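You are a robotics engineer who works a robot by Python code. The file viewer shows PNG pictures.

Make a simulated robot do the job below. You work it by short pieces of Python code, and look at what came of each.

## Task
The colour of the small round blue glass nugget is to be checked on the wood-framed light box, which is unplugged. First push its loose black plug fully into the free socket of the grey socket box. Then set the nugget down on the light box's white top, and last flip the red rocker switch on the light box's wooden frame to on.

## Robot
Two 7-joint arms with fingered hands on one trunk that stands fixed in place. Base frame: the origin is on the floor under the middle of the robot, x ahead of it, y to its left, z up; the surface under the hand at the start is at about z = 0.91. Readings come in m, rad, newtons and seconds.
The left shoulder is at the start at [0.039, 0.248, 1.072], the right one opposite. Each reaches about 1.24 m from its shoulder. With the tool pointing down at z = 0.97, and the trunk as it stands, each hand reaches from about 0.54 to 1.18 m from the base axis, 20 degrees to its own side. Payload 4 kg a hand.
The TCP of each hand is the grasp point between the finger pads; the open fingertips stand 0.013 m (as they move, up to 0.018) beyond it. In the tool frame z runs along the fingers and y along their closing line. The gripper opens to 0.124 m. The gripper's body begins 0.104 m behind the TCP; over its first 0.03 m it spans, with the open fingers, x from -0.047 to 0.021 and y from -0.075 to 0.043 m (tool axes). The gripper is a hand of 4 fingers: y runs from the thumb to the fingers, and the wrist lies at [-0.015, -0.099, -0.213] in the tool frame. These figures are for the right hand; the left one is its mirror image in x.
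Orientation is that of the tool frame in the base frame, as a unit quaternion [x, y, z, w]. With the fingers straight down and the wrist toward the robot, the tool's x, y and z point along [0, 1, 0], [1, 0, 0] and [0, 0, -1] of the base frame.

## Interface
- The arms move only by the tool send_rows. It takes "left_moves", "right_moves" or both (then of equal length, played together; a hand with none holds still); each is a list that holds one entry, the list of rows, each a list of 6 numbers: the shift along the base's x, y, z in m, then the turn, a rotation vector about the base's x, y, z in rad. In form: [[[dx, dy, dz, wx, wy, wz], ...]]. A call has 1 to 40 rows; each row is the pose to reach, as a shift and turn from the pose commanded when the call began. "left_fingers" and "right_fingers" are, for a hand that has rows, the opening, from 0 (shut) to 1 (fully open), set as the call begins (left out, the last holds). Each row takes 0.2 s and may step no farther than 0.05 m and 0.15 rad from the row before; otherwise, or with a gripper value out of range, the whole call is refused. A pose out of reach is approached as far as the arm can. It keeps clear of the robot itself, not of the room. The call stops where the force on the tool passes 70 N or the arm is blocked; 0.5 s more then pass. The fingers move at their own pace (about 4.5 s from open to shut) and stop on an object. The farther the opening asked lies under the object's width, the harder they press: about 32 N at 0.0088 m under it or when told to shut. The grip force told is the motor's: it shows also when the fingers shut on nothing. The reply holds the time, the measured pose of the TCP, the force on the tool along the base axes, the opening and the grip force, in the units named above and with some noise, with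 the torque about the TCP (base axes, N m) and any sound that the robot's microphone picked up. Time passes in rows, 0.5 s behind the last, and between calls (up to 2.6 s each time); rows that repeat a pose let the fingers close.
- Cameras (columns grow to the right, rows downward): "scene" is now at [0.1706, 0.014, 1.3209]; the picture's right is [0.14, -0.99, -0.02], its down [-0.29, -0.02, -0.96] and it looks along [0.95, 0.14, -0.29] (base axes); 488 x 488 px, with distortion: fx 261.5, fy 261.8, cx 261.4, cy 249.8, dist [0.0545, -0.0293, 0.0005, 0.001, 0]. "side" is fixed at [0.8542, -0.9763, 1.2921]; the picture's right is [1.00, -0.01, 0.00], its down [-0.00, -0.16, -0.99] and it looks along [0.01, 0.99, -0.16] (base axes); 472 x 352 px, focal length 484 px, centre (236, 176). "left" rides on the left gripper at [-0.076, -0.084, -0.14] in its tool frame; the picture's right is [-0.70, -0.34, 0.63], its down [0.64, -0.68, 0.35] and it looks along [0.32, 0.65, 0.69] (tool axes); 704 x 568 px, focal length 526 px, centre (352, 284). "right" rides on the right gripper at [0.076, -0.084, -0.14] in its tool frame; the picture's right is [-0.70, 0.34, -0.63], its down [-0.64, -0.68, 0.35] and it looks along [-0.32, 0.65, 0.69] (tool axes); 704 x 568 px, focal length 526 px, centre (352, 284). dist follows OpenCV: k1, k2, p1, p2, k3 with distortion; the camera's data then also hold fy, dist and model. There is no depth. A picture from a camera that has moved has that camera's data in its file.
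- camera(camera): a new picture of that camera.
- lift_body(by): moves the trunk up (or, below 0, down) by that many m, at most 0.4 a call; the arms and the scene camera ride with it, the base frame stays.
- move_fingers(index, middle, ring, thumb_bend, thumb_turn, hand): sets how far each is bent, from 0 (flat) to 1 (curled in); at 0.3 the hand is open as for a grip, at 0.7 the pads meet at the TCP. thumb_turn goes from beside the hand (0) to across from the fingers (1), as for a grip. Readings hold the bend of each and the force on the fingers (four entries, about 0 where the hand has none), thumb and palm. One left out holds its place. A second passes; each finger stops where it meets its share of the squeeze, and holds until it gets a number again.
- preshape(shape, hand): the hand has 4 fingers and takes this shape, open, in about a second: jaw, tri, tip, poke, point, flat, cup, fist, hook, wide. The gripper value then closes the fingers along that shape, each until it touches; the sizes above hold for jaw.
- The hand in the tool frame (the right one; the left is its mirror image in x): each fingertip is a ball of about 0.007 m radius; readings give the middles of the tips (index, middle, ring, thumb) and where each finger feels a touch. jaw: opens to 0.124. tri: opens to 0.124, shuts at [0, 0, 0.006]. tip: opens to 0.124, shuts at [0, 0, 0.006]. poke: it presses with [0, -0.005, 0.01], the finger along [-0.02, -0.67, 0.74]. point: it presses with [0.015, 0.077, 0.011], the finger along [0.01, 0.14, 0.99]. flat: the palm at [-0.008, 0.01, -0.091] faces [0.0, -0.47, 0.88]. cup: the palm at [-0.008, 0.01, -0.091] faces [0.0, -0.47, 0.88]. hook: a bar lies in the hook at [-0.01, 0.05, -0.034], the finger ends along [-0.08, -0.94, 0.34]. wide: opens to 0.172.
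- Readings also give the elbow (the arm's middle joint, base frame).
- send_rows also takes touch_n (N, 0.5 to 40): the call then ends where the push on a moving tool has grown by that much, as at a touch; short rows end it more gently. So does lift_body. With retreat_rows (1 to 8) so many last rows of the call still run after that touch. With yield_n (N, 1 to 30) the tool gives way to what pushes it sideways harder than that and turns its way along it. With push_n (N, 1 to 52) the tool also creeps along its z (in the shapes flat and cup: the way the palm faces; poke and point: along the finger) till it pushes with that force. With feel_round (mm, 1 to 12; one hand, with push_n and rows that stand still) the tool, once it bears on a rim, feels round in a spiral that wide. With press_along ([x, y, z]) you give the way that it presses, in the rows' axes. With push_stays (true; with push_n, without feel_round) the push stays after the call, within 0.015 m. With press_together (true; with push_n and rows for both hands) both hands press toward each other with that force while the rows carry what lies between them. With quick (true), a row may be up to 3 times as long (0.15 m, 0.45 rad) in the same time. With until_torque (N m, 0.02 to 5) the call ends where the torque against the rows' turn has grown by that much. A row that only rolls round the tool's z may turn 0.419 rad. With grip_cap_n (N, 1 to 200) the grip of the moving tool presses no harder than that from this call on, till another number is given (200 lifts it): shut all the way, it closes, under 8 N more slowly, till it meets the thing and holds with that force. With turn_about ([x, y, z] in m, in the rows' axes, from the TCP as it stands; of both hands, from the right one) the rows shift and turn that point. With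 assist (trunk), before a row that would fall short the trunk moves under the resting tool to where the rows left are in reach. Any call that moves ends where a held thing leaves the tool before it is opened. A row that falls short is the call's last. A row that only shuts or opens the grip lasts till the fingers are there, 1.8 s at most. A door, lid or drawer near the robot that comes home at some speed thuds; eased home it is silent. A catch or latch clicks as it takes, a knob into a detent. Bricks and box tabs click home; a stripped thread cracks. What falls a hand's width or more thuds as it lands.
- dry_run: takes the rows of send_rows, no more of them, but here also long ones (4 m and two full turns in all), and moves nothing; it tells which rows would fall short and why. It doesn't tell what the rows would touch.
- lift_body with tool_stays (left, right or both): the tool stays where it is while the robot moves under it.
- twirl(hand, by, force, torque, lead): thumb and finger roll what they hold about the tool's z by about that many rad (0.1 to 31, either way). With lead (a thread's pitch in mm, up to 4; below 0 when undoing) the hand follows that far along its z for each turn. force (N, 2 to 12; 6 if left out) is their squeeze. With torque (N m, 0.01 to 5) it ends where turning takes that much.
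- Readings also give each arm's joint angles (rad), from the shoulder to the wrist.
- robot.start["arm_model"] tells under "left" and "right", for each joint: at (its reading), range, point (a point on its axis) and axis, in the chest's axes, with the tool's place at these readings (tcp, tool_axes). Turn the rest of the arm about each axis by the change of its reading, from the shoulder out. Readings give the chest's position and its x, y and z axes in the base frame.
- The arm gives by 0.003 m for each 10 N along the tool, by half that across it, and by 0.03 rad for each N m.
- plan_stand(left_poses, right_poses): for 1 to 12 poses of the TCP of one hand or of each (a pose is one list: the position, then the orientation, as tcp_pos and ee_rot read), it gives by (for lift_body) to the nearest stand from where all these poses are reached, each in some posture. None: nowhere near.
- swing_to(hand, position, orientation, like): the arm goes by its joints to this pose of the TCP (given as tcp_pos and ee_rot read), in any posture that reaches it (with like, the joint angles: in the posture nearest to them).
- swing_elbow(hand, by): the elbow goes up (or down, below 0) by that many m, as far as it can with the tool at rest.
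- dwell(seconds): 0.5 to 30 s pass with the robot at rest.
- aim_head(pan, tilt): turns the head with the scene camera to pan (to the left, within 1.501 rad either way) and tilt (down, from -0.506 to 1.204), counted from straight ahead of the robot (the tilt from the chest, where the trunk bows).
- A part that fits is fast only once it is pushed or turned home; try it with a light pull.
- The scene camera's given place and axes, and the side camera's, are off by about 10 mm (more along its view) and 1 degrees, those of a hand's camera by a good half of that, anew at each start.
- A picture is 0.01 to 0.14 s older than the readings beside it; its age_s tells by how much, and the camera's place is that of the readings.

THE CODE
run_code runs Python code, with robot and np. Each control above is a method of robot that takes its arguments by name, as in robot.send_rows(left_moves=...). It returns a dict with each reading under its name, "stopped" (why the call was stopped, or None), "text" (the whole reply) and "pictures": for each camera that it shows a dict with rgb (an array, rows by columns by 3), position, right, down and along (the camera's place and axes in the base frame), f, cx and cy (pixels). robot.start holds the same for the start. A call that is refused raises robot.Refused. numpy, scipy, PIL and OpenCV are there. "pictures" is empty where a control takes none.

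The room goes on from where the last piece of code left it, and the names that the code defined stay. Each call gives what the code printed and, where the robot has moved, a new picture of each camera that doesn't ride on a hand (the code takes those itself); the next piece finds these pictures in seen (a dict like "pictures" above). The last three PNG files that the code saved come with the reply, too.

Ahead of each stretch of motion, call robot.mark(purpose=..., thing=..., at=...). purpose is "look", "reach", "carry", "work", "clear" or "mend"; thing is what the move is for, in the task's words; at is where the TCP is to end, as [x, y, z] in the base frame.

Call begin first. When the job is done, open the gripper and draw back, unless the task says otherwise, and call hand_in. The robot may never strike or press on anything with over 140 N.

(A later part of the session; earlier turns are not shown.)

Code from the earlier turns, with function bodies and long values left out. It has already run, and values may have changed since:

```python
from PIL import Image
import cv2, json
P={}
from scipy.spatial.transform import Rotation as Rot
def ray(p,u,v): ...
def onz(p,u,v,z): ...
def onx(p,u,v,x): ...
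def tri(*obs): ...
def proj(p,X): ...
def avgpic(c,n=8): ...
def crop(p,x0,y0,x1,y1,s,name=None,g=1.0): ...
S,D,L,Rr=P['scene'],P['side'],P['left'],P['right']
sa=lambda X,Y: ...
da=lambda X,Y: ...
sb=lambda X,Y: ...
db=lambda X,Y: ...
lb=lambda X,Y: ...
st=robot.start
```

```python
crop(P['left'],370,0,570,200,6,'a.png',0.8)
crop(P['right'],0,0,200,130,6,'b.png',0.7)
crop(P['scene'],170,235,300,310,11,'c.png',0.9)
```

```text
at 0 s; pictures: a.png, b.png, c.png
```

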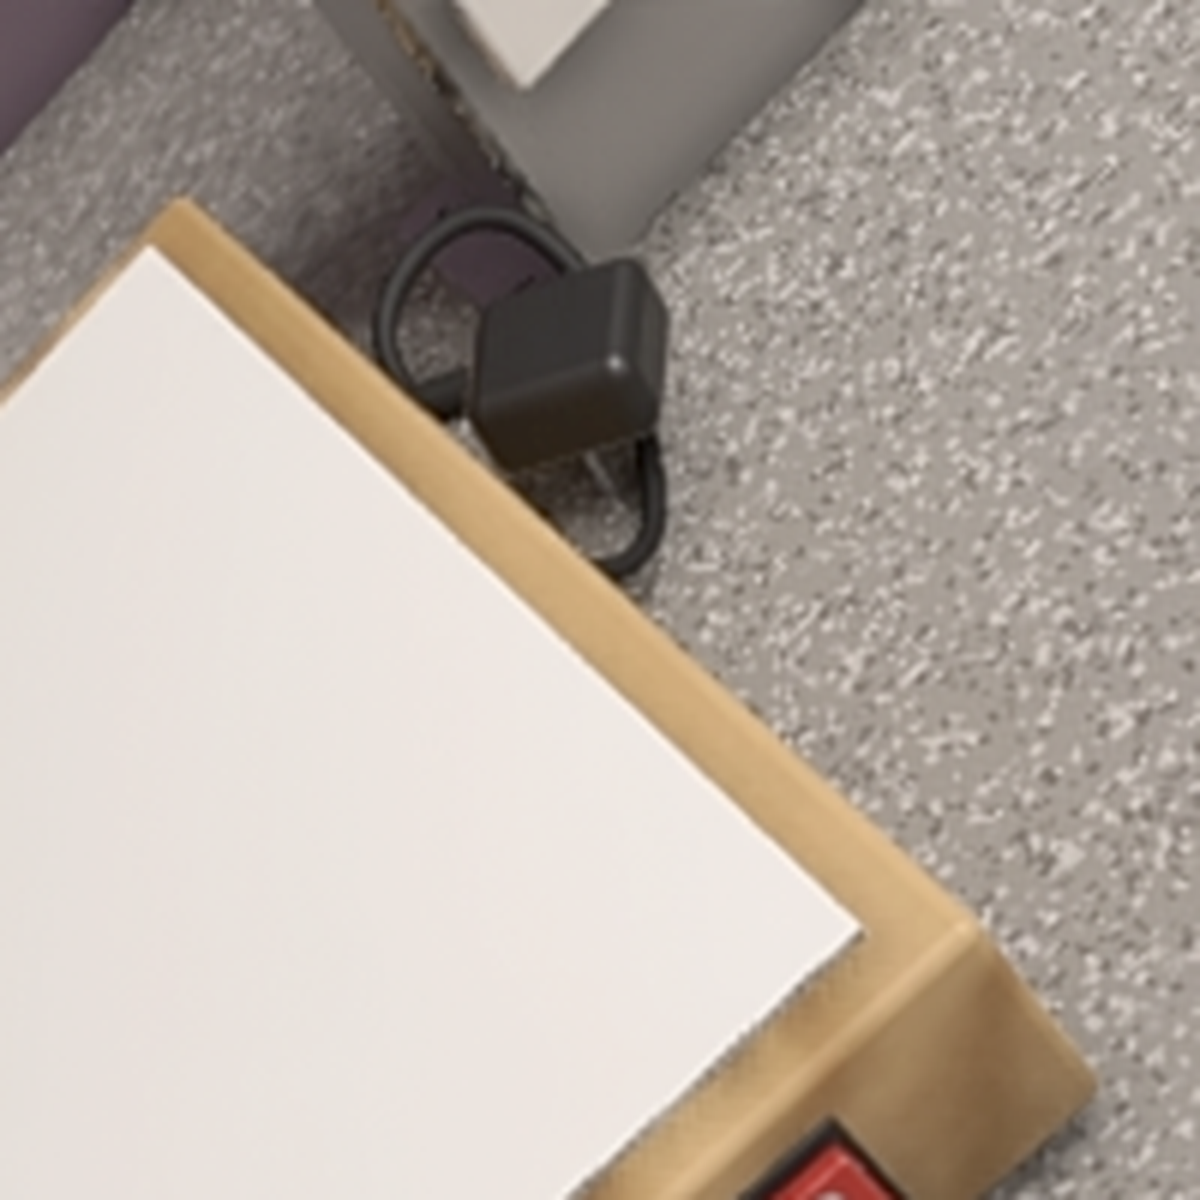

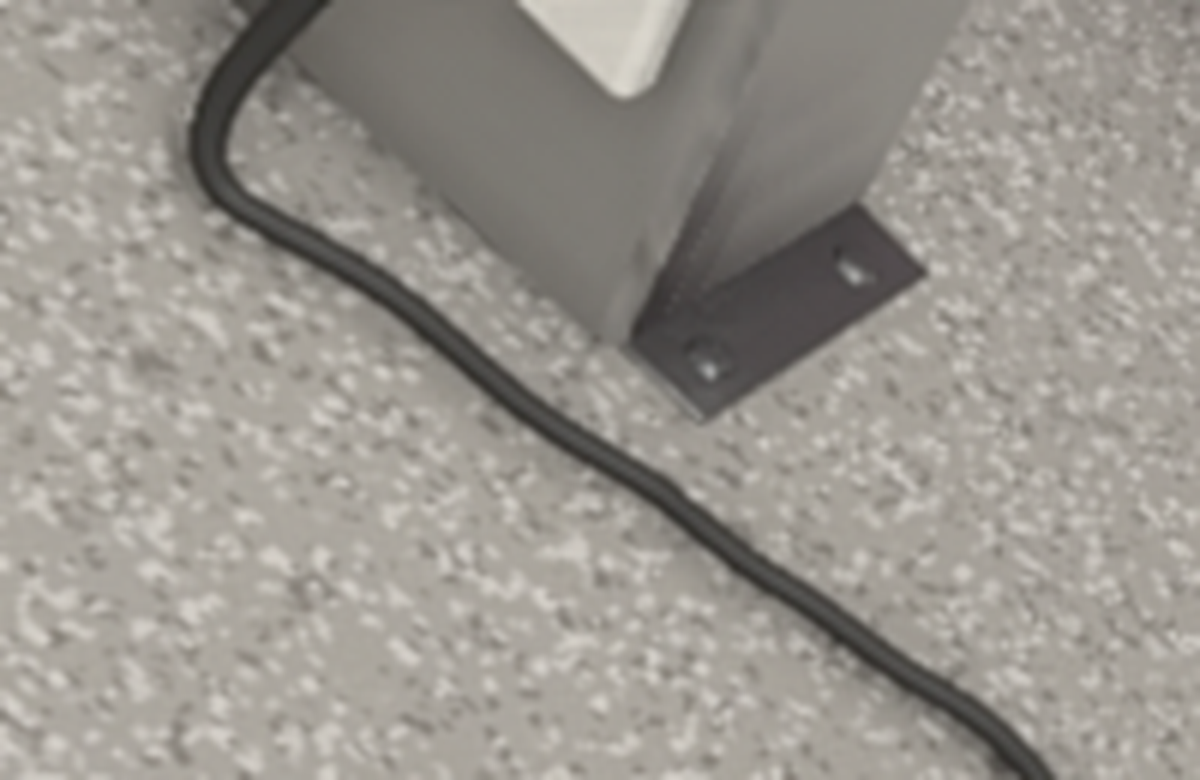

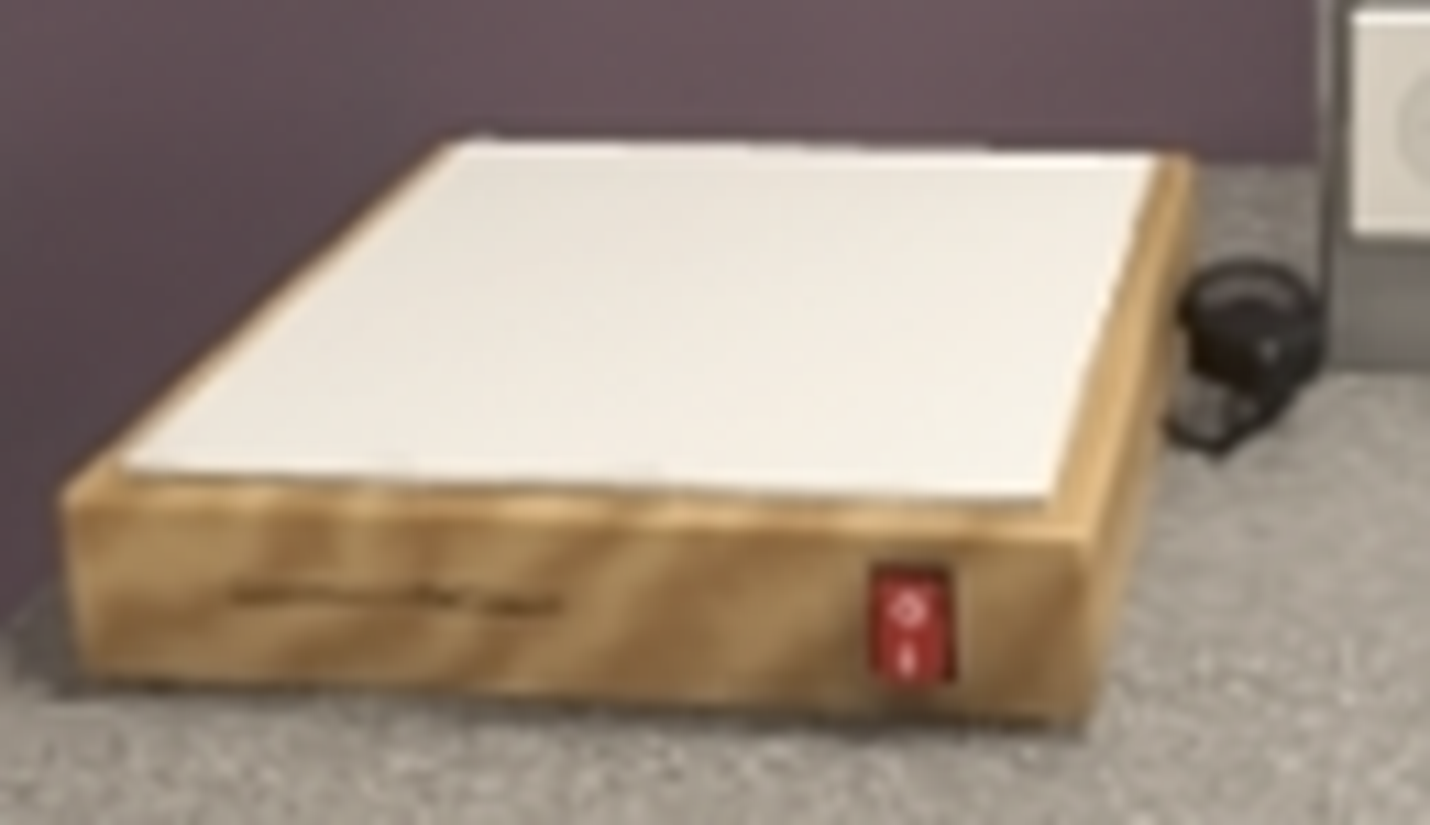

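```python
from scipy.optimize import least_squares
for c in P: P[c]['cam']=c
V={'S0':P['scene'],'D0':P['side'],'L0':P['left'],'R0':P['right']}
CAL={c:np.zeros(6) for c in P}
def cor(p,cal=None):
    x=(cal or CAL)[p['cam']]
    M=np.stack([p['right'],p['down'],p['along']],1)
    U,_,Vt=np.linalg.svd(M);M=U@Vt
    q=dict(p);q['position']=np.array(p['position'])+M@x[:3]
    M2=M@Rot.from_rotvec(x[3:]).as_matrix()
    q['right'],q['down'],q['along']=M2[:,0],M2[:,1],M2[:,2];return q
OBS=[];KNOWN={}
def add(view,x0,y0,s,sig=0.6,**pts):
    for n,(X,Y) in pts.items(): OBS.append((view,n,x0+X/s,y0+Y/s,sig))
add('S0',170,235,11,wFR=(1050,497),wFL=(118,468),wBL=(463,143),wBR=(1158,156),swO=(908,607),swI=(907,660))
add('S0',280,225,14,p1BL=(180,440),p1TL=(180,160),p2BR=(870,457),p2TR=(893,165),h1=(295,300),h2=(363,302))
add('S0',160,210,5,nug=(883,383))
add('S0',60,0,5,sig=0.7,lt0=(671,959),lt1=(627,960),lt2=(584,947),lt3=(448,996))
add('D0',220,180,5,wFR=(167,270),wFL=(146,139),wBL=(686,136),nug=(496,604))
add('D0',365,200,11,h1=(137,367),h2=(171,396),p1TL=(104,120),p1BL=(88,520),p2TR=(452,392),p2BR=(432,875))
add('D0',60,0,6,sig=0.7,lt3=(217,640),rt3=(503,793),rt2=(1198,797))
add('L0',370,0,6,wFR=(863,929),wBR=(150,245),p1BL=(526,92))
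add('L0',470,140,10,swO=(379,622),swI=(444,696))
add('L0',0,100,2,wFL=(667,443),wBL=(541,157),lt0=(688,339),lt1=(631,394),lt2=(560,432))
add('R0',0,0,6,p2BR=(620,100))
add('R0',704*-1,0,1,sig=1.5,rt0=(1070,266),rt1=(1098,292),rt2=(1133,313))
for h in ['left','right']:
    R=Rot.from_quat(st[h+'_ee_rot']).as_matrix();t=np.array(st[h+'_tcp_pos'])
    for i,x in enumerate(np.array(st[h+'_fingertips'])@R.T+t): KNOWN[h[0]+'t%d'%i]=(x,0.001)
def structure(X):
    r=[]
    for a in ['wFL','wBL','wBR']: r.append((X[a][2]-X['wFR'][2])/0.0005)
    r.append(np.dot(X['wFL']-X['wFR'],X['wBR']-X['wFR'])/0.3/0.0005)
    r+=list((X['wFL']+X['wBR']-X['wFR']-X['wBL'])/0.0005)
    r+=list((X['p1TL']-X['p1BL'])[:2]/0.0005)+list((X['p2TR']-X['p2BR'])[:2]/0.0005)
    r+=[(X['p1TL'][2]-X['p2TR'][2])/0.0005,(X['p1BL'][2]-X['p2BR'][2])/0.0005,(X['h1'][2]-X['h2'][2])/0.0002]
    r.append((X['nug'][2]-0.915)/0.003)
    return r
def BA(verbose=True):
    global CAL,PT
    names=sorted({o[1] for o in OBS});cams=list(CAL)
    X0=[]
    for n in names:
        if n in KNOWN: X0.append(KNOWN[n][0])
        else: X0.append(tri(*[(cor(V[o[0]]),o[2],o[3]) for o in OBS if o[1]==n])[0])
    def unpack(x):
        return {c:x[6*i:6*i+6] for i,c in enumerate(cams)},{n:x[24+3*i:27+3*i] for i,n in enumerate(names)}
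    def res(x):
        cal,X=unpack(x);r=[]
        C={v:cor(V[v],cal) for v in {o[0] for o in OBS}}
        for v,n,u,w,s in OBS: r+=list((proj(C[v],X[n])[0]-[u,w])/s)
        for c in cams:
            k=1 if c in('scene','side') else 0.55
            r+=list(cal[c]/(k*np.array([.007,.007,.012,.012,.012,.012])))
        for n in names:
            if n in KNOWN: r+=list((X[n]-KNOWN[n][0])/KNOWN[n][1])
        return np.array(r+structure(X))
    s=least_squares(res,np.concatenate([CAL[c] for c in cams]+X0),loss='soft_l1',f_scale=2,x_scale=0.01)
    CAL,PT=unpack(s.x);sd=unpack(np.sqrt(np.diag(np.linalg.inv(s.jac.T@s.jac))))
    if verbose:
        for c in cams: print(c,CAL[c],sd[0][c])
        for n in names:
            if n not in KNOWN and not n.startswith('f_'): print(n,PT[n],sd[1][n])
        r=res(s.x)
        print([(o[0],o[1],r[2*i:2*i+2].round(1).tolist()) for i,o in enumerate(OBS) if np.abs(r[2*i:2*i+2]).max()>2])
BA()
S,D,L=cor(V['S0']),cor(V['D0']),cor(V['L0'])
print('plug near top corner',tri(sb(447,478),db(372,330),lb(632,497)))
print('plug right top corner',tri(db(570,368),lb(645,318)))
print('plug left top corner',tri(db(480,235),lb(372,585)))
print('plug far top corner',tri(db(690,275),lb(400,400)))
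print('pin tip',tri(db(450,560),lb(655,775)))
print('cord at box',tri(db(168,385),sb(245,635)))
print('sockbox top FR',tri(sa(930,120),da(968,264)))
print('sockbox top FL',tri(sa(652,120),da(790,138)))
print('box bottom FR',tri(sa(545,455),da(143,407),(L,552,181)))
```

```text
scene [ 0.0001  0.0074  0.0055 -0.0124 -0.0133  0.0009] [0.0033 0.0025 0.0042 0.0036 0.0046 0.0037]
side [-0.001  -0.      0.0025  0.0001  0.0025  0.0013] [0.0021 0.0018 0.0051 0.0022 0.0028 0.0033]
left [-0.0044 -0.0019  0.005   0.0047 -0.0039  0.0019] [0.001  0.001  0.0035 0.0038 0.0035 0.0034]
right [ 0.0014 -0.0045  0.0072 -0.0051  0.0005 -0.0086] [0.0015 0.0015 0.0049 0.0059 0.0055 0.0056]
h1 [1.1604 0.0133 1.009 ] [0.0031 0.0033 0.0021]
h2 [ 1.1612 -0.0056  1.009 ] [0.0031 0.0033 0.0021]
nug [ 1.0178 -0.1091  0.9128] [0.0024 0.0032 0.0021]
p1BL [1.1614 0.0442 0.9682] [0.003  0.0026 0.0021]
p1TL [1.1614 0.0442 1.0498] [0.003  0.0027 0.0019]
p2BR [ 1.1637 -0.1435  0.9681] [0.0028 0.003  0.0021]
p2TR [ 1.1635 -0.1435  1.0497] [0.0028 0.003  0.0019]
swI [0.8793 0.1568 0.9384] [0.0038 0.0019 0.0041]
swO [0.8804 0.1564 0.954 ] [0.0038 0.0019 0.004 ]
wBL [1.2168 0.3961 0.9776] [0.004  0.003  0.0021]
wBR [1.2178 0.1212 0.9777] [0.004  0.0026 0.0021]
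wFL [0.9021 0.3948 0.9775] [0.0023 0.0023 0.0021]
wFR [0.9032 0.1201 0.9776] [0.0022 0.0019 0.0021]
[]
plug near top corner (array([1.098 , 0.0706, 0.9474]), [0.0004, 0.0011, 0.0009])
plug right top corner (array([1.119 , 0.0551, 0.9476]), [0.0012, 0.0012])
plug left top corner (array([1.1174, 0.0972, 0.9509]), [0.0008, 0.0008])
plug far top corner (array([1.1396, 0.0796, 0.9508]), [0.0004, 0.0004])
pin tip (array([1.1106, 0.0868, 0.9085]), [0.0025, 0.0025])
cord at box (array([1.0786, 0.1038, 0.9269]), [0.0013, 0.0013])
sockbox top FR (array([ 1.1725, -0.1527,  1.0578]), [0.0005, 0.0005])
sockbox top FL (array([1.1721, 0.0553, 1.0556]), [0.0006, 0.0006])
box bottom FR (array([0.8918, 0.1081, 0.9149]), [0.001, 0.0004, 0.0009])
at 0 s; pictures: none, as the robot has not moved
```

```python
def unit(v): v=np.array(v,float);return v/np.linalg.norm(v)
def rot2(p,c,a):
    d=np.array(p)-c;return np.array([p[0],c[1]+d[1]*np.cos(a)-d[2]*np.sin(a),c[2]+d[1]*np.sin(a)+d[2]*np.cos(a)])
from scipy.optimize import brentq
FING={'i':([[.012,.028,-.094],[.010,.067,-.050],[.009,.073,-.018],[.008,.069,.005]],[.011,.009,.008,.007]),
'm':([[-.010,.033,-.097],[-.010,.081,-.053],[-.009,.080,-.016],[-.009,.069,.005]],[.011,.009,.008,.007]),
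'r':([[-.032,.031,-.099],[-.029,.072,-.056],[-.027,.077,-.020],[-.025,.070,0]],[.011,.009,.008,.007]),
't':([[.012,-.023,-.114],[.007,-.043,-.065],[.003,-.059,-.025],[0,-.069,.001]],[.016,.012,.009,.0075])}
def handpts(h,gap):
    out=[]
    for k,(J,r) in FING.items():
        J=np.array(J);tg=(gap/2+.007)*(-1 if k=='t' else 1)
        a=brentq(lambda a:rot2(J[3],J[0],a)[1]-tg,-.8,.8)
        J=np.array([rot2(j,J[0],a) for j in J])
        for i in range(3):
            for s in np.linspace(0,1,6): out.append([*(J[i]*(1-s)+J[i+1]*s),r[i]*(1-s)+r[i+1]*s])
    for x in [-.032,-.012,.008]:
        for s in np.linspace(0,1,5): out.append([x,.02-.08*s,-.105-.045*s,.016])
    out+=[[-.015,-.075,-.16,.04],[-.015,-.099,-.213,.055],[.076,-.084,-.145,.025]]
    out=np.array(out)
    if h=='left': out[:,0]*=-1
    return out
BOX={'table':([.8,-1,0],[1.4,.5,.908]),'lb':([.891,.108,.9],[1.23,.408,.977]),'sb':([1.171,-.154,.9],[1.245,.056,1.058]),'pl':([1.161,-.144,.968],[1.172,.0445,1.05]),'plug2':([1.141,-.119,.975],[1.162,-.087,1.028]),'grinder':([.89,-.56,.9],[1.16,-.30,1.0]),'cup':([1.04,-.42,.9],[1.13,-.33,1.06])}
def clear(h,t,R,gap,H=None):
    H=handpts(h,gap) if H is None else H;W=H[:,:3]@R.T+t;o={}
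    for n,(lo,hi) in BOX.items():
        q=np.maximum(np.array(lo)-W,W-np.array(hi));d=np.linalg.norm(np.maximum(q,0),axis=1)+np.minimum(q.max(1),0)-H[:,3]
        o[n]=(round(d.min()*1000,1),int(d.argmin()))
    return o
# plug frame: columns c (cord), w, p (pins)
def plugframe(c,p):
    p=unit(p);c=unit(np.array(c)-np.dot(c,p)*p);return np.stack([c,np.cross(p,c),p],1)
F0=plugframe([.62,.78,.1],[.06,.08,-1]);C0=np.array([1.119,.0765,.9395])
F1=plugframe([0,0,-1],[1,0,0]);C1=np.array([1.151,.004,1.009])
def G(a,b,g):
    return (Rot.from_euler('z',g,degrees=True)*Rot.from_euler('y',a,degrees=True)*Rot.from_euler('x',-b,degrees=True)).as_matrix()
AM=robot.start['arm_model']
def FK(h,q,s=None,allp=False):
    s=s or st;m=AM[h];R=np.eye(3);t=np.zeros(3);pts=[]
    for i in range(7):
        p=np.array(m['point'][i]);pts.append(R@p+t)
        Ri=Rot.from_rotvec(unit(m['axis'][i])*(q[i]-m['at'][i])).as_matrix()
        t=t+R@(p-Ri@p);R=R@Ri
    C=np.array(s['chest axes']).T;c=np.array(s['chest position'])
    T=C@(R@np.array(m['tcp'])+t)+c;RR=C@R@np.array(m['tool_axes']).T
    return (T,RR,np.array(pts)@C.T+c) if allp else (T,RR)
print(FK('left',st['left_joint angles'],allp=True))
for h in ['left','right']:
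  sh=np.array([.04,.248 if h=='left' else -.248,1.072])
  for a in [0,15,30,45,60]:
    for b in [0,10,20]:
      R=F0@G(a,b,0);t=C0-R@[0,0,.009];R1=F1@G(a,b,0);t1=C1-R1@[0,0,.009]
      wr=np.array([.015 if h=='left' else -.015,-.099,-.213])
      c=clear(h,t,R,.042);c1=clear(h,t1,R1,.03)
      print(h,a,b,{k:c[k] for k in['table','lb','sb','pl']},c1['pl'],round(np.linalg.norm(t+R@wr-sh),3),round(np.linalg.norm(t1+R1@wr-sh),3))
```

```text
(array([0.5852, 0.2256, 1.2773]), array([[ 0.0004,  1.    ,  0.0046],
       [ 1.    , -0.0004, -0.0011],
       [-0.0011,  0.0046, -1.    ]]), array([[0.0405, 0.163 , 1.071 ],
       [0.0405, 0.2483, 1.0709],
       [0.1469, 0.3598, 1.0951],
       [0.4099, 0.6001, 1.1786],
       [0.4536, 0.4961, 1.2891],
       [0.4852, 0.2409, 1.49  ],
       [0.5185, 0.2408, 1.4463]]))
left 0 0 {'table': (np.float64(19.5), 17), 'lb': (np.float64(6.5), 71), 'sb': (np.float64(-8.1), 23), 'pl': (np.float64(-10.9), 23)} (np.float64(-1.0), 17) 1.008 0.956
left 0 10 {'table': (np.float64(18.5), 71), 'lb': (np.float64(6.5), 71), 'sb': (np.float64(-0.4), 23), 'pl': (np.float64(-6.0), 23)} (np.float64(-2.2), 71) 0.977 0.989
left 0 20 {'table': (np.float64(13.8), 71), 'lb': (np.float64(1.9), 62), 'sb': (np.float64(8.5), 23), 'pl': (np.float64(2.7), 23)} (np.float64(-5.8), 71) 0.949 1.026
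left 15 0 {'table': (np.float64(17.7), 17), 'lb': (np.float64(6.4), 71), 'sb': (np.float64(-3.1), 41), 'pl': (np.float64(-10.3), 23)} (np.float64(-2.9), 17) 0.979 0.957
left 15 10 {'table': (np.float64(18.8), 71), 'lb': (np.float64(5.4), 71), 'sb': (np.float64(5.5), 44), 'pl': (np.float64(-1.0), 23)} (np.float64(-2.0), 71) 0.949 0.989
left 15 20 {'table': (np.float64(14.4), 71), 'lb': (np.float64(4.9), 71), 'sb': (np.float64(11.6), 47), 'pl': (np.float64(6.2), 28)} (np.float64(-5.5), 71) 0.924 1.026
left 30 0 {'table': (np.float64(16.4), 17), 'lb': (np.float64(6.2), 71), 'sb': (np.float64(4.0), 47), 'pl': (np.float64(-4.0), 43)} (np.float64(-4.5), 17) 0.952 0.974
left 30 10 {'table': (np.float64(19.5), 71), 'lb': (np.float64(4.4), 71), 'sb': (np.float64(9.0), 47), 'pl': (np.float64(4.3), 28)} (np.float64(-1.5), 71) 0.924 1.004
left 30 20 {'table': (np.float64(15.7), 71), 'lb': (np.float64(3.1), 71), 'sb': (np.float64(15.1), 47), 'pl': (np.float64(9.3), 29)} (np.float64(-4.7), 71) 0.902 1.038
left 45 0 {'table': (np.float64(15.6), 17), 'lb': (np.float64(6.1), 71), 'sb': (np.float64(8.5), 47), 'pl': (np.float64(0.7), 46)} (np.float64(-5.5), 17) 0.932 1.007
left 45 10 {'table': (np.float64(18.7), 17), 'lb': (np.float64(3.5), 71), 'sb': (np.float64(14.8), 47), 'pl': (np.float64(6.3), 47)} (np.float64(-2.7), 17) 0.905 1.033
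left 45 20 {'table': (np.float64(17.6), 71), 'lb': (np.float64(1.5), 71), 'sb': (np.float64(21.0), 51), 'pl': (np.float64(12.4), 47)} (np.float64(-3.4), 71) 0.884 1.062
left 60 0 {'table': (np.float64(0.8), 89), 'lb': (np.float64(6.0), 71), 'sb': (np.float64(13.1), 29), 'pl': (np.float64(3.9), 47)} (np.float64(-5.9), 17) 0.919 1.052
left 60 10 {'table': (np.float64(-6.1), 89), 'lb': (np.float64(2.9), 71), 'sb': (np.float64(19.9), 29), 'pl': (np.float64(10.6), 47)} (np.float64(-4.0), 17) 0.892 1.072
left 60 20 {'table': (np.float64(-14.7), 89), 'lb': (np.float64(0.4), 71), 'sb': (np.float64(25.0), 53), 'pl': (np.float64(17.1), 50)} (np.float64(-2.0), 17) 0.873 1.095
right 0 0 {'table': (np.float64(21.1), 17), 'lb': (np.float64(5.0), 64), 'sb': (np.float64(2.7), 5), 'pl': (np.float64(-5.7), 23)} (np.float64(-1.0), 17) 1.046 0.903
right 0 10 {'table': (np.float64(18.5), 71), 'lb': (np.float64(-0.1), 63), 'sb': (np.float64(10.1), 5), 'pl': (np.float64(2.0), 23)} (np.float64(-2.2), 71) 1.027 0.918
right 0 20 {'table': (np.float64(13.8), 71), 'lb': (np.float64(-5.4), 62), 'sb': (np.float64(15.0), 11), 'pl': (np.float64(10.9), 23)} (np.float64(-5.8), 71) 1.012 0.941
right 15 0 {'table': (np.float64(17.1), 53), 'lb': (np.float64(6.4), 71), 'sb': (np.float64(10.4), 11), 'pl': (np.float64(0.5), 7)} (np.float64(-1.6), 53) 0.997 0.913
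right 15 10 {'table': (np.float64(18.8), 71), 'lb': (np.float64(5.4), 71), 'sb': (np.float64(14.5), 11), 'pl': (np.float64(7.3), 10)} (np.float64(-2.0), 71) 0.983 0.928
right 15 20 {'table': (np.float64(14.4), 71), 'lb': (np.float64(1.8), 62), 'sb': (np.float64(19.3), 11), 'pl': (np.float64(12.2), 11)} (np.float64(-5.5), 71) 0.973 0.95
right 30 0 {'table': (np.float64(11.2), 53), 'lb': (np.float64(6.2), 71), 'sb': (np.float64(13.4), 11), 'pl': (np.float64(5.3), 9)} (np.float64(-7.8), 53) 0.955 0.941
right 30 10 {'table': (np.float64(15.1), 53), 'lb': (np.float64(4.4), 71), 'sb': (np.float64(18.4), 11), 'pl': (np.float64(9.8), 11)} (np.float64(-4.5), 53) 0.944 0.952
right 30 20 {'table': (np.float64(15.7), 71), 'lb': (np.float64(3.1), 71), 'sb': (np.float64(21.9), 17), 'pl': (np.float64(14.5), 11)} (np.float64(-4.7), 71) 0.94 0.971
right 45 0 {'table': (np.float64(6.1), 53), 'lb': (np.float64(6.1), 71), 'sb': (np.float64(16.2), 11), 'pl': (np.float64(9.6), 10)} (np.float64(-11.7), 53) 0.922 0.982
right 45 10 {'table': (np.float64(9.2), 53), 'lb': (np.float64(3.5), 71), 'sb': (np.float64(20.6), 16), 'pl': (np.float64(13.4), 11)} (np.float64(-10.6), 53) 0.914 0.99
right 45 20 {'table': (np.float64(12.1), 53), 'lb': (np.float64(1.5), 71), 'sb': (np.float64(23.1), 17), 'pl': (np.float64(18.3), 13)} (np.float64(-8.0), 53) 0.914 1.004
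right 60 0 {'table': (np.float64(2.3), 53), 'lb': (np.float64(6.0), 71), 'sb': (np.float64(17.7), 29), 'pl': (np.float64(13.9), 11)} (np.float64(-12.7), 49) 0.902 1.034
right 60 10 {'table': (np.float64(4.3), 53), 'lb': (np.float64(2.9), 71), 'sb': (np.float64(21.6), 17), 'pl': (np.float64(17.8), 11)} (np.float64(-12.4), 51) 0.896 1.037
right 60 20 {'table': (np.float64(6.2), 53), 'lb': (np.float64(0.4), 71), 'sb': (np.float64(24.5), 17), 'pl': (np.float64(22.0), 14)} (np.float64(-12.6), 52) 0.899 1.044
at 0 s; pictures: none, as the robot has not moved
```

```python
RING=FING.pop('r')
def clear(h,t,R,gap,H=None):
    H=handpts(h,gap) if H is None else H;W=H[:,:3]@R.T+t;o={}
    for n,(lo,hi) in BOX.items():
        q=np.maximum(np.array(lo)-W,W-np.array(hi));d=np.linalg.norm(np.maximum(q,0),axis=1)+np.minimum(q.max(1),0)-H[:,3]
        o[n]=(round(float(d.min())*1000,1),int(d.argmin()))
    return o
def pose7(t,R): return [*map(float,t),*map(float,Rot.from_matrix(R).as_quat())]
h='left';sh=np.array([.04,.248,1.072]);wr=np.array([.015,-.099,-.213])
for a in [20,30,40]:
  for b in [0,5,10]:
    for g in [0,10,20]:
      R=F0@G(a,b,g);t=C0+[0,0,.002]-R@[0,0,.009];R1=F1@G(a,b,0);t1=C1-[.002,0,0]-R1@[0,0,.009]
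      c=clear(h,t,R,.044);c1=clear(h,t1,R1,.032)
      print(a,b,g,{k:c[k] for k in['lb','sb','pl']},c1['pl'],round(np.linalg.norm(t+R@wr-sh),3),round(np.linalg.norm(t1+R1@wr-sh),3))
for h in ['left','right']:
  for a,b in [(20,0),(20,10),(30,0),(30,5),(30,10),(40,5),(45,20)]:
    R=F0@G(a,b,10);t=C0-R@[0,0,.009];R1=F1@G(a,b,0);t1=C1+[.01,0,0]-R1@[0,0,.009]
    print(h,a,b,robot.plan_stand(**{h+'_poses':[pose7(t,R),pose7(t1,R1)]})['text'])
```

```text
20 0 0 {'lb': (5.7, 53), 'sb': (2.0, 23), 'pl': (-8.0, 23)} (-1.5, 17) 0.969 0.959
20 0 10 {'lb': (2.1, 53), 'sb': (10.2, 23), 'pl': (0.2, 23)} (-1.5, 17) 0.97 0.959
20 0 20 {'lb': (-0.9, 53), 'sb': (17.0, 29), 'pl': (8.0, 27)} (-1.5, 17) 0.975 0.959
20 5 0 {'lb': (5.0, 53), 'sb': (6.8, 23), 'pl': (-3.2, 23)} (0.4, 17) 0.954 0.974
20 5 10 {'lb': (1.5, 53), 'sb': (13.0, 29), 'pl': (3.5, 28)} (0.4, 17) 0.957 0.974
20 5 20 {'lb': (-1.3, 53), 'sb': (19.1, 29), 'pl': (10.2, 28)} (0.4, 17) 0.965 0.974
20 10 0 {'lb': (4.4, 53), 'sb': (10.3, 29), 'pl': (0.6, 28)} (-0.0, 53) 0.94 0.99
20 10 10 {'lb': (1.0, 53), 'sb': (15.4, 29), 'pl': (6.0, 29)} (-0.0, 53) 0.946 0.99
20 10 20 {'lb': (-1.6, 53), 'sb': (21.4, 29), 'pl': (12.0, 29)} (-0.0, 53) 0.957 0.99
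30 0 0 {'lb': (5.6, 53), 'sb': (6.9, 23), 'pl': (-3.1, 23)} (-2.5, 17) 0.952 0.972
30 0 10 {'lb': (2.0, 53), 'sb': (13.0, 29), 'pl': (4.3, 27)} (-2.5, 17) 0.947 0.972
30 0 20 {'lb': (-0.9, 53), 'sb': (19.4, 29), 'pl': (11.9, 28)} (-2.5, 17) 0.947 0.972
30 5 0 {'lb': (4.6, 53), 'sb': (10.0, 29), 'pl': (0.6, 28)} (-0.7, 17) 0.938 0.987
30 5 10 {'lb': (1.2, 53), 'sb': (15.6, 29), 'pl': (6.9, 28)} (-0.7, 17) 0.935 0.987
30 5 20 {'lb': (-1.6, 53), 'sb': (22.1, 29), 'pl': (13.9, 29)} (-0.7, 17) 0.938 0.987
30 10 0 {'lb': (3.7, 53), 'sb': (12.8, 29), 'pl': (3.5, 29)} (0.3, 53) 0.924 1.002
30 10 10 {'lb': (0.4, 53), 'sb': (18.4, 29), 'pl': (9.1, 29)} (0.3, 53) 0.925 1.002
30 10 20 {'lb': (-2.1, 53), 'sb': (24.8, 29), 'pl': (15.5, 29)} (0.3, 53) 0.931 1.002
40 0 0 {'lb': (5.6, 53), 'sb': (9.3, 29), 'pl': (0.2, 27)} (-3.2, 17) 0.938 0.993
40 0 10 {'lb': (2.0, 53), 'sb': (15.1, 29), 'pl': (7.9, 27)} (-3.2, 17) 0.927 0.993
40 0 20 {'lb': (-1.0, 53), 'sb': (21.8, 29), 'pl': (15.3, 28)} (-3.2, 17) 0.922 0.993
40 5 0 {'lb': (4.2, 53), 'sb': (12.1, 29), 'pl': (3.5, 28)} (-1.7, 17) 0.923 1.006
40 5 10 {'lb': (0.9, 53), 'sb': (18.1, 29), 'pl': (10.3, 29)} (-1.7, 17) 0.915 1.006
40 5 20 {'lb': (-1.8, 53), 'sb': (24.5, 35), 'pl': (16.8, 29)} (-1.7, 17) 0.914 1.006
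40 10 0 {'lb': (3.1, 53), 'sb': (15.2, 29), 'pl': (6.2, 29)} (-0.1, 17) 0.91 1.02
40 10 10 {'lb': (-0.0, 53), 'sb': (21.3, 29), 'pl': (12.2, 29)} (-0.1, 17) 0.906 1.02
40 10 20 {'lb': (-3.3, 71), 'sb': (26.1, 35), 'pl': (19.0, 29)} (-0.1, 17) 0.907 1.02
left 20 0 by: None
left 20 10 by: None
left 30 0 by: None
left 30 5 by: None
left 30 10 by: None
left 40 5 by: None
left 45 20 by: None
right 20 0 by: None
right 20 10 by: None
right 30 0 by: -0.1
right 30 5 by: -0.1
right 30 10 by: -0.1
right 40 5 by: None
right 45 20 by: None
at 0 s; pictures: scene, side
```

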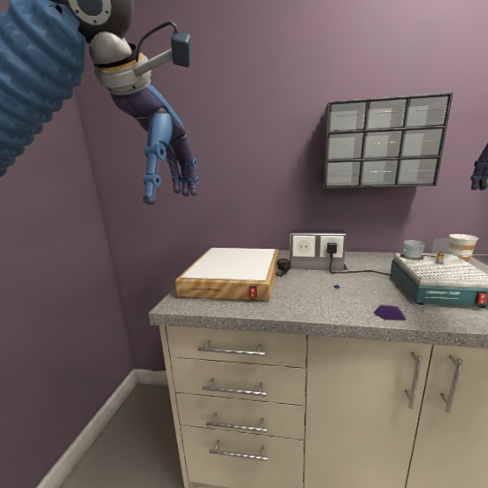

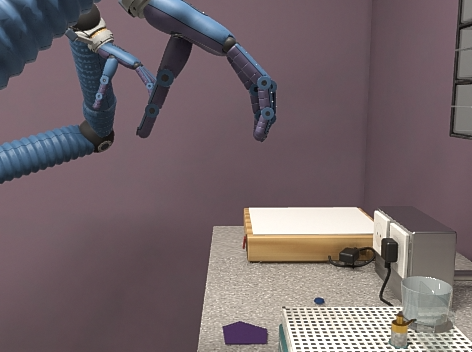

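```python
CMD={h:(np.array(st[h+'_tcp_pos']),Rot.from_quat(st[h+'_ee_rot']).as_matrix()) for h in ['left','right']}
def row(h,t,R):
    t0,R0=CMD[h];return [*map(float,t-t0),*map(float,Rot.from_matrix(R@R0.T).as_rotvec())]
def IK(h,t,R,q0,s=None,w=0.002):
    lo,hi=np.array(AM[h]['range']).T
    q0=np.clip(q0,lo+1e-3,hi-1e-3)
    def f(q):
        T,RR=FK(h,q,s);return np.r_[T-t,0.2*Rot.from_matrix(RR@R.T).as_rotvec(),w*(q-q0)]
    r=least_squares(f,q0,bounds=(lo,hi));return r.x,np.linalg.norm(r.fun[:6])
for h in ['left','right']:
  for a,b in [(10,0),(20,0),(30,0),(30,5)]:
    R=F0@G(a,b,5);t=C0-R@[0,0,.009];R1=F1@G(a,b,0);t1=C1+[.005,0,0]-R1@[0,0,.009]
    print(h,a,b,robot.plan_stand(**{h+'_poses':[pose7(t,R)]})['text'],robot.plan_stand(**{h+'_poses':[pose7(t1,R1)]})['text'])
    print('   ',robot.dry_run(**{h+'_moves':[[row(h,t,R),row(h,t1,R1)]]})['text'])
    q,e=IK(h,t,R,st[h+'_joint angles']);q1,e1=IK(h,t1,R1,q);print('   ',q,round(e,4),q1,round(e1,4))
```

```text
left 10 0 by: None by: -0.2
    every row is in reach
left fingertips at the last pose, as now bent (base frame): [[1.153, 0.072, 1.019], [1.15, 0.072, 1.002], [1.142, 0.073, 0.986], [1.147, -0.066, 1.012]]
    [ 1.7109  0.0597 -1.1404  0.4585  1.2132 -1.0713 -0.4952] 0.0002 [ 1.6552 -0.378  -0.3186  0.0349  2.0115  1.153  -0.1565] 0.0317
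left 20 0 by: None by: -0.1
    every row is in reach
left fingertips at the last pose, as now bent (base frame): [[1.154, 0.072, 1.019], [1.148, 0.072, 1.003], [1.138, 0.073, 0.989], [1.148, -0.066, 1.013]]
    [ 1.6974  0.1347 -1.2658  0.6693  1.0956 -1.0177 -0.3567] 0.0001 [ 1.5901 -0.051  -1.2132  0.6985 -0.0572 -1.4248  2.7429] 0.0001
left 30 0 by: -0.1 by: None
    every row is in reach
left fingertips at the last pose, as now bent (base frame): [[1.156, 0.072, 1.019], [1.147, 0.072, 1.004], [1.134, 0.073, 0.992], [1.148, -0.066, 1.014]]
    [ 1.7069  0.1782 -1.3879  0.8066  0.962  -0.97   -0.234 ] 0.0001 [ 1.6733 -0.0879 -1.2985  0.5865  0.1825 -1.4357  2.6174] 0.0001
left 30 5 by: -0.1 by: None
    every row is in reach
left fingertips at the last pose, as now bent (base frame): [[1.15, 0.071, 1.022], [1.142, 0.071, 1.007], [1.129, 0.072, 0.995], [1.154, -0.066, 1.011]]
    [ 1.6871  0.23   -1.373   0.8857  0.9585 -0.9008 -0.2251] 0.0001 [ 1.7192 -0.1702 -1.4404  0.4274  0.2787 -1.4342  2.6535] 0.0001
right 10 0 by: None by: -0.2
    right hand would fall short: row 1, 2 (row 1: the arm is stretched; short by 0.02 m and 0.017 rad; another posture of the arm reaches the last pose; with assist the robot looks for a place from which the rows are in reach)
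right fingertips at the last pose, as now bent (base frame): [[1.148, 0.073, 1.003], [1.151, 0.073, 1.02], [1.149, 0.074, 1.038], [1.146, -0.065, 1.012]]
    [ 1.7716 -0.2673 -1.2887  0.15   -2.3501  1.1732 -1.7943] 0.0103 [ 1.8729  0.2796 -1.9215  0.9932 -2.8623  0.0084 -3.002 ] 0.0062
right 20 0 by: None by: -0.1
    every row is in reach
right fingertips at the last pose, as now bent (base frame): [[1.147, 0.073, 1.005], [1.153, 0.073, 1.02], [1.154, 0.074, 1.038], [1.146, -0.065, 1.013]]
    [ 1.6882 -0.0888 -1.2053  0.5205 -2.4656  1.2083 -1.5903] 0.0001 [ 2.0027  0.2041 -2.1884  0.9399 -2.8623 -0.1035 -2.6596] 0.0
right 30 0 by: -0.1 by: -0.1
    right hand would fall short: row 2 (row 2: joint 7 at its end (1 is at the shoulder); short by 0.026 m and 0.698 rad; another posture of the arm reaches the last pose; with assist the robot looks for a place from which the rows are in reach)
right fingertips at the last pose, as now bent (base frame): [[1.146, 0.073, 1.006], [1.155, 0.073, 1.02], [1.159, 0.074, 1.038], [1.147, -0.065, 1.015]]
    [ 1.5934  0.0198 -1.1141  0.7601 -2.5925  1.1651 -1.4375] 0.0 [ 2.0797  0.0998 -2.4232  0.8287 -2.8623 -0.2949 -2.3326] 0.0001
right 30 5 by: -0.1 by: -0.1
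    every row is in reach
right fingertips at the last pose, as now bent (base frame): [[1.141, 0.072, 1.009], [1.149, 0.072, 1.023], [1.153, 0.073, 1.041], [1.152, -0.066, 1.012]]
    [ 1.589   0.0166 -1.144   0.7893 -2.6827  1.1945 -1.3627] 0.0 [ 2.0383  0.1372 -2.3336  0.7987 -2.8623 -0.3764 -2.4158] 0.0001
at 0 s; pictures: scene, side
```

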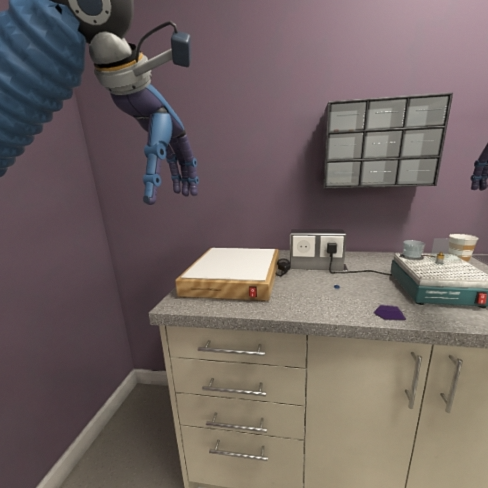

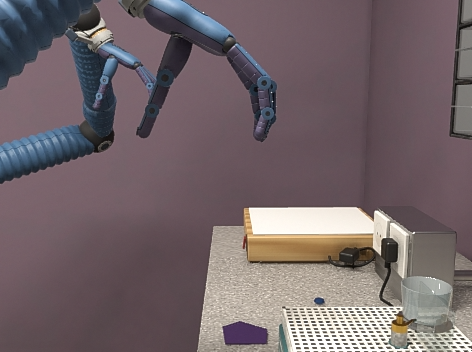

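```python
h='left'
for a,b in [(25,5),(30,5),(30,8),(35,5)]:
    R=F0@G(a,b,5);t=C0-R@[0,0,.009];R1=F1@G(a,b,0)
    for dx in [.01,.02,.03,.05,.08]:
        t1=C1+[dx,0,0]-R1@[0,0,.009]
        print(a,b,dx,robot.dry_run(**{h+'_moves':[[row(h,t,R),row(h,t1-[.05+dx,0,0],R1),row(h,t1,R1)]]})['text'].split('\n')[0])
```

```text
25 5 0.01 every row is in reach
25 5 0.02 every row is in reach
25 5 0.03 left hand would fall short: row 3 (row 3: the arm is stretched; short by 0.007 m and 0.0 rad; the last pose is in reach with the trunk moved by -0.05 m; with assist the robot looks for a place from which the rows are in reach)
25 5 0.05 left hand would fall short: row 3 (row 3: the arm is stretched; short by 0.027 m and 0.0 rad; the last pose is in reach with the trunk moved by -0.2 m; with assist the robot looks for a place from which the rows are in reach)
25 5 0.08 left hand would fall short: row 3 (row 3: the arm is stretched; short by 0.057 m and 0.0 rad; no clear posture reaches the last pose from here; with assist the robot looks for a place from which the rows are in reach)
30 5 0.01 every row is in reach
30 5 0.02 left hand would fall short: row 3 (row 3: the arm is stretched; short by 0.005 m and 0.0 rad; the last pose is in reach with the trunk moved by -0.05 m; with assist the robot looks for a place from which the rows are in reach)
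30 5 0.03 left hand would fall short: row 3 (row 3: the arm is stretched; short by 0.015 m and 0.0 rad; the last pose is in reach with the trunk moved by -0.1 m; with assist the robot looks for a place from which the rows are in reach)
30 5 0.05 left hand would fall short: row 3 (row 3: the arm is stretched; short by 0.035 m and 0.0 rad; no clear posture reaches the last pose from here; with assist the robot looks for a place from which the rows are in reach)
30 5 0.08 left hand would fall short: row 3 (row 3: the arm is stretched; short by 0.065 m and 0.0 rad; no clear posture reaches the last pose from here; with assist the robot looks for a place from which the rows are in reach)
30 8 0.01 left hand would fall short: row 3 (row 3: the arm is stretched; short by 0.004 m and 0.0 rad; the last pose is in reach with the trunk moved by -0.05 m; with assist the robot looks for a place from which the rows are in reach)
30 8 0.02 left hand would fall short: row 3 (row 3: the arm is stretched; short by 0.015 m and 0.0 rad; the last pose is in reach with the trunk moved by -0.1 m; with assist the robot looks for a place from which the rows are in reach)
30 8 0.03 left hand would fall short: row 3 (row 3: the arm is stretched; short by 0.025 m and 0.0 rad; the last pose is in reach with the trunk moved by -0.2 m; with assist the robot looks for a place from which the rows are in reach)
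30 8 0.05 left hand would fall short: row 3 (row 3: the arm is stretched; short by 0.045 m and 0.0 rad; no clear posture reaches the last pose from here; with assist the robot looks for a place from which the rows are in reach)
30 8 0.08 left hand would fall short: row 3 (row 3: the arm is stretched; short by 0.075 m and 0.0 rad; no clear posture reaches the last pose from here; with assist the robot looks for a place from which the rows are in reach)
35 5 0.01 left hand would fall short: row 3 (row 3: the arm is stretched; short by 0.004 m and 0.0 rad; the last pose is in reach with the trunk moved by -0.05 m; with assist the robot looks for a place from which the rows are in reach)
35 5 0.02 left hand would fall short: row 3 (row 3: the arm is stretched; short by 0.014 m and 0.0 rad; the last pose is in reach with the trunk moved by -0.1 m; with assist the robot looks for a place from which the rows are in reach)
35 5 0.03 left hand would fall short: row 3 (row 3: the arm is stretched; short by 0.024 m and 0.0 rad; no clear posture reaches the last pose from here; with assist the robot looks for a place from which the rows are in reach)
35 5 0.05 left hand would fall short: row 3 (row 3: the arm is stretched; short by 0.044 m and 0.0 rad; no clear posture reaches the last pose from here; with assist the robot looks for a place from which the rows are in reach)
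35 5 0.08 left hand would fall short: row 3 (row 3: the arm is stretched; short by 0.075 m and 0.0 rad; no clear posture reaches the last pose from here; with assist the robot looks for a place from which the rows are in reach)
at 0 s; pictures: scene, side
```

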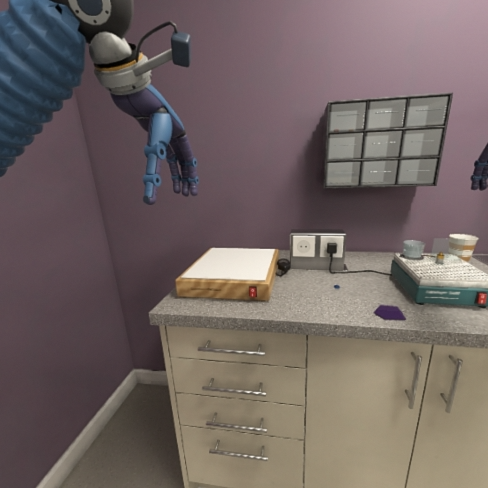

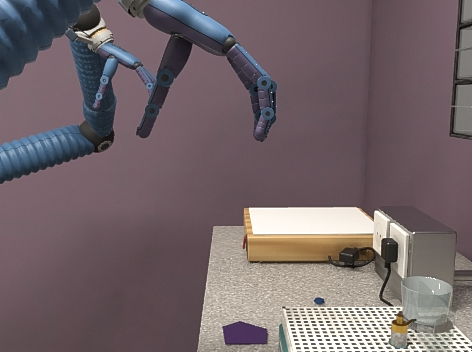

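```python
from scipy.spatial.transform import Slerp
from scipy.interpolate import PchipInterpolator
def meas(r,h): return np.array(r[h+'_tcp_pos']),Rot.from_quat(r[h+'_ee_rot']).as_matrix()
def path(h,wps,dl=0.04,da=0.12,nmin=2,start=None):
    t0,R0=start or CMD[h];W=[(t0,R0)]+[(np.array(t,float),R) for t,R in wps]
    s=[0]
    for (a,A),(b,B) in zip(W[:-1],W[1:]): s.append(s[-1]+max(np.linalg.norm(b-a)/dl,Rot.from_matrix(B@A.T).magnitude()/da,1e-3))
    ft=PchipInterpolator(s,np.array([w[0] for w in W]));fr=Slerp(s,Rot.from_matrix([w[1] for w in W]))
    n=max(nmin,int(np.ceil(s[-1]))+2)
    v=np.minimum(1,np.minimum(np.arange(1,n+1),np.arange(n,0,-1))/3.);u=np.minimum(np.cumsum(v)/v.sum()*s[-1],s[-1])
    return [(ft(x),fr(x).as_matrix()) for x in u]
def show(r,h):
    print('t',r['time'],'stopped:',r['stopped'])
    for k in ['tcp_pos','ee_rot','wrist_force','moment','grip_width','gripper_force','bend','finger forces','fingertips','joint angles','elbow']: print('  ',k,r.get(h+'_'+k))
    for l in r['text'].split('\n'):
        if not l.startswith(('left_','right_','time','trunk','chest','head')) or 'touch' in l: print('  >',l)
def go(h,poses,fingers=None,**kw):
    global last
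    a={h+'_moves':[[row(h,t,R) for t,R in poses]]}
    if fingers is not None: a[h+'_fingers']=fingers
    last=robot.send_rows(**a,**kw)
    CMD[h]=meas(last,h) if (last['stopped'] or 'push_n' in kw or 'yield_n' in kw) else (np.array(poses[-1][0]),poses[-1][1])
    show(last,h);m=meas(last,h);print('   err',m[0]-poses[-1][0],Rot.from_matrix(m[1]@poses[-1][1].T).as_rotvec());return last
def dry(h,poses): print(len(poses),robot.dry_run(**{h+'_moves':[[row(h,t,R) for t,R in poses]]})['text'].split('\n')[0])
def snap(c,name,n=5):
    ps=[];rs=[]
    for i in range(n):
        r=robot.camera(camera=c);ps.append(r['pictures'][c]);rs.append(r)
    p=dict(ps[-1]);p['rgb']=np.mean([q['rgb'] for q in ps],0).round().astype(np.uint8)
    for k in ['position','right','down','along']: p[k]=np.mean([q[k] for q in ps],0)
    p['cam']=c;p['r']=rs[-1];V[name]=p;return p
Rg=F0@G(30,5,4);tg=C0+[0,0,.002]-Rg@[0,0,.009]
robot.mark(purpose='reach',thing='loose black plug',at=[float(x) for x in tg])
r=robot.lift_body(by=-0.1);print(r['text'])
r=robot.preshape(shape='tri',hand='left');show(r,'left')
for h in CMD: CMD[h]=meas(r,h)
pre=tg-0.10*Rg[:,2]
ps=path('left',[(pre-0.07*Rg[:,2]-[0.04,0,0],Rg),(pre,Rg)])
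dry('left',ps)
print([min(v[0] for v in clear('left',t,R,.06).values()) for t,R in ps])
```

```text
time: 1.8
left_tcp_pos: [0.5896, 0.2249, 1.174]
left_ee_rot: [0.707, 0.707, 0.001, 0.0]
left_wrist_force: [-0.8, 1.0, -0.2]
left_moment: [0.02, 0.0, 0.0]
left_grip_width: 0.1238
left_gripper_force: 0.0
left_shape: jaw
left_bend: [0.3, 0.3, 0.3, 0.3, 0.98]
left_finger forces: [0.0, 0.0, 0.0, 0.0, 0.0, 0.0]
left_fingertips: [[-0.008, 0.069, 0.0058], [0.0092, 0.0687, 0.0051], [0.0254, 0.0708, 0.0], [0.0004, -0.0694, 0.001]]
left_joint angles: [2.145, 0.819, -0.916, 2.004, 1.496, -2.019, 1.087]
left_elbow: [0.4205, 0.6076, 1.088]
right_tcp_pos: [0.8119, -0.3918, 1.1564]
right_ee_rot: [0.708, 0.706, 0.001, 0.0]
right_wrist_force: [0.0, 0.8, 1.4]
right_moment: [0.04, 0.01, -0.02]
right_grip_width: 0.1238
right_gripper_force: 0.1
right_shape: jaw
right_bend: [0.3, 0.3, 0.3, 0.3, 0.98]
right_finger forces: [0.0, 0.1, 0.0, 0.1, 0.0, 0.1]
right_fingertips: [[0.0072, 0.0687, 0.0049], [-0.0084, 0.0686, 0.0049], [-0.0264, 0.0706, 0.0002], [0.0006, -0.0696, 0.0015]]
right_joint angles: [2.049, 0.85, -0.983, 1.511, -1.887, 1.775, -2.601]
right_elbow: [0.4229, -0.6195, 1.0503]
trunk travel left (down, up): [-0.134, 0.344]
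chest position: [0.0339, -0.0, 0.9679]
chest axes: [[0.9587, 0.0001, -0.2845], [0.0, 1.0, 0.0005], [0.2845, -0.0005, 0.9587]]
head pan, tilt: [0.138, 0.15]
t 2.7 stopped: None
   tcp_pos [0.5916, 0.2254, 1.1723]
   ee_rot [0.707, 0.708, -0.001, -0.002]
   wrist_force [0.1, 0.0, -0.7]
   moment [-0.04, 0.0, -0.01]
   grip_width 0.1236
   gripper_force 0.0
   bend [0.3, 0.3, 0.94, 0.3, 0.98]
   finger forces [0.0, 0.0, 0.1, 0.0, 0.0, 0.0]
   fingertips [[-0.0086, 0.0692, 0.0051], [0.0092, 0.0687, 0.0051], [0.0242, -0.0106, -0.0652], [0.0004, -0.0694, 0.001]]
   joint angles [2.143, 0.819, -0.918, 2.004, 1.496, -2.018, 1.087]
   elbow [0.4217, 0.6089, 1.0873]
17 every row is in reach
[290.8, 278.5, 256.5, 230.6, 207.8, 190.1, 177.3, 170.1, 158.8, 144.5, 135.5, 127.6, 118.6, 106.3, 72.9, 52.2, 43.0]
at 3 s; pictures: scene, side
```

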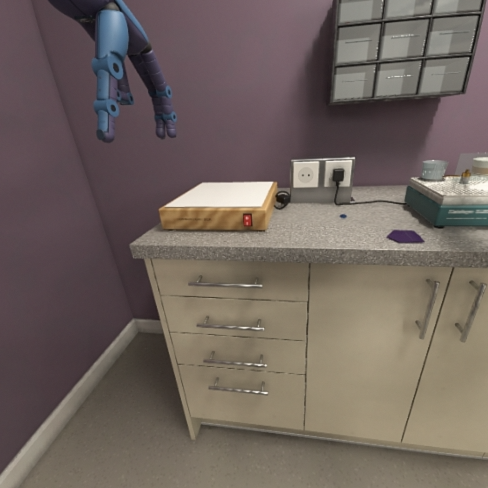

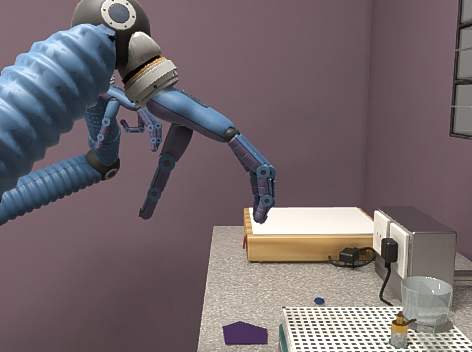

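```python
snap('scene','S1');snap('left','L1');snap('right','R1');snap('side','D1')
go('left',ps,fingers=0.38)
snap('left','L2');snap('side','D2');snap('scene','S2')
crop(V['L2'],0,0,704,568,2,'a.png',0.7)
crop(V['D2'],220,90,440,290,6,'b.png',0.8)
crop(V['L1'],0,0,704,568,2,'c.png',0.8)
print(V['L2']['r']['text'])
```

```text
t 6.8 stopped: None
   tcp_pos [1.0702, 0.033, 1.0294]
   ee_rot [0.877, 0.368, 0.295, -0.088]
   wrist_force [0.1, 1.5, -0.8]
   moment [0.03, -0.03, -0.03]
   grip_width 0.0464
   gripper_force 0.0
   bend [0.54, 0.55, 0.95, 0.55, 1.0]
   finger forces [0.1, 0.1, 0.1, 0.1, 0.0, 0.0]
   fingertips [[-0.0093, 0.0306, 0.0048], [0.0091, 0.0315, 0.0052], [0.0244, -0.0094, -0.0667], [-0.0005, -0.0306, 0.0066]]
   joint angles [2.084, 0.269, -1.447, 1.063, 1.107, -1.103, -0.108]
   elbow [0.5659, 0.3526, 1.0832]
  > left joints allow a turn about the tool's z of: [1.047, -2.269]
   err [ 0.0003 -0.0026 -0.0004] [-0.0018 -0.0006 -0.0047]
taken
at 7 s; pictures: scene, side, a.png, b.png, c.png
```

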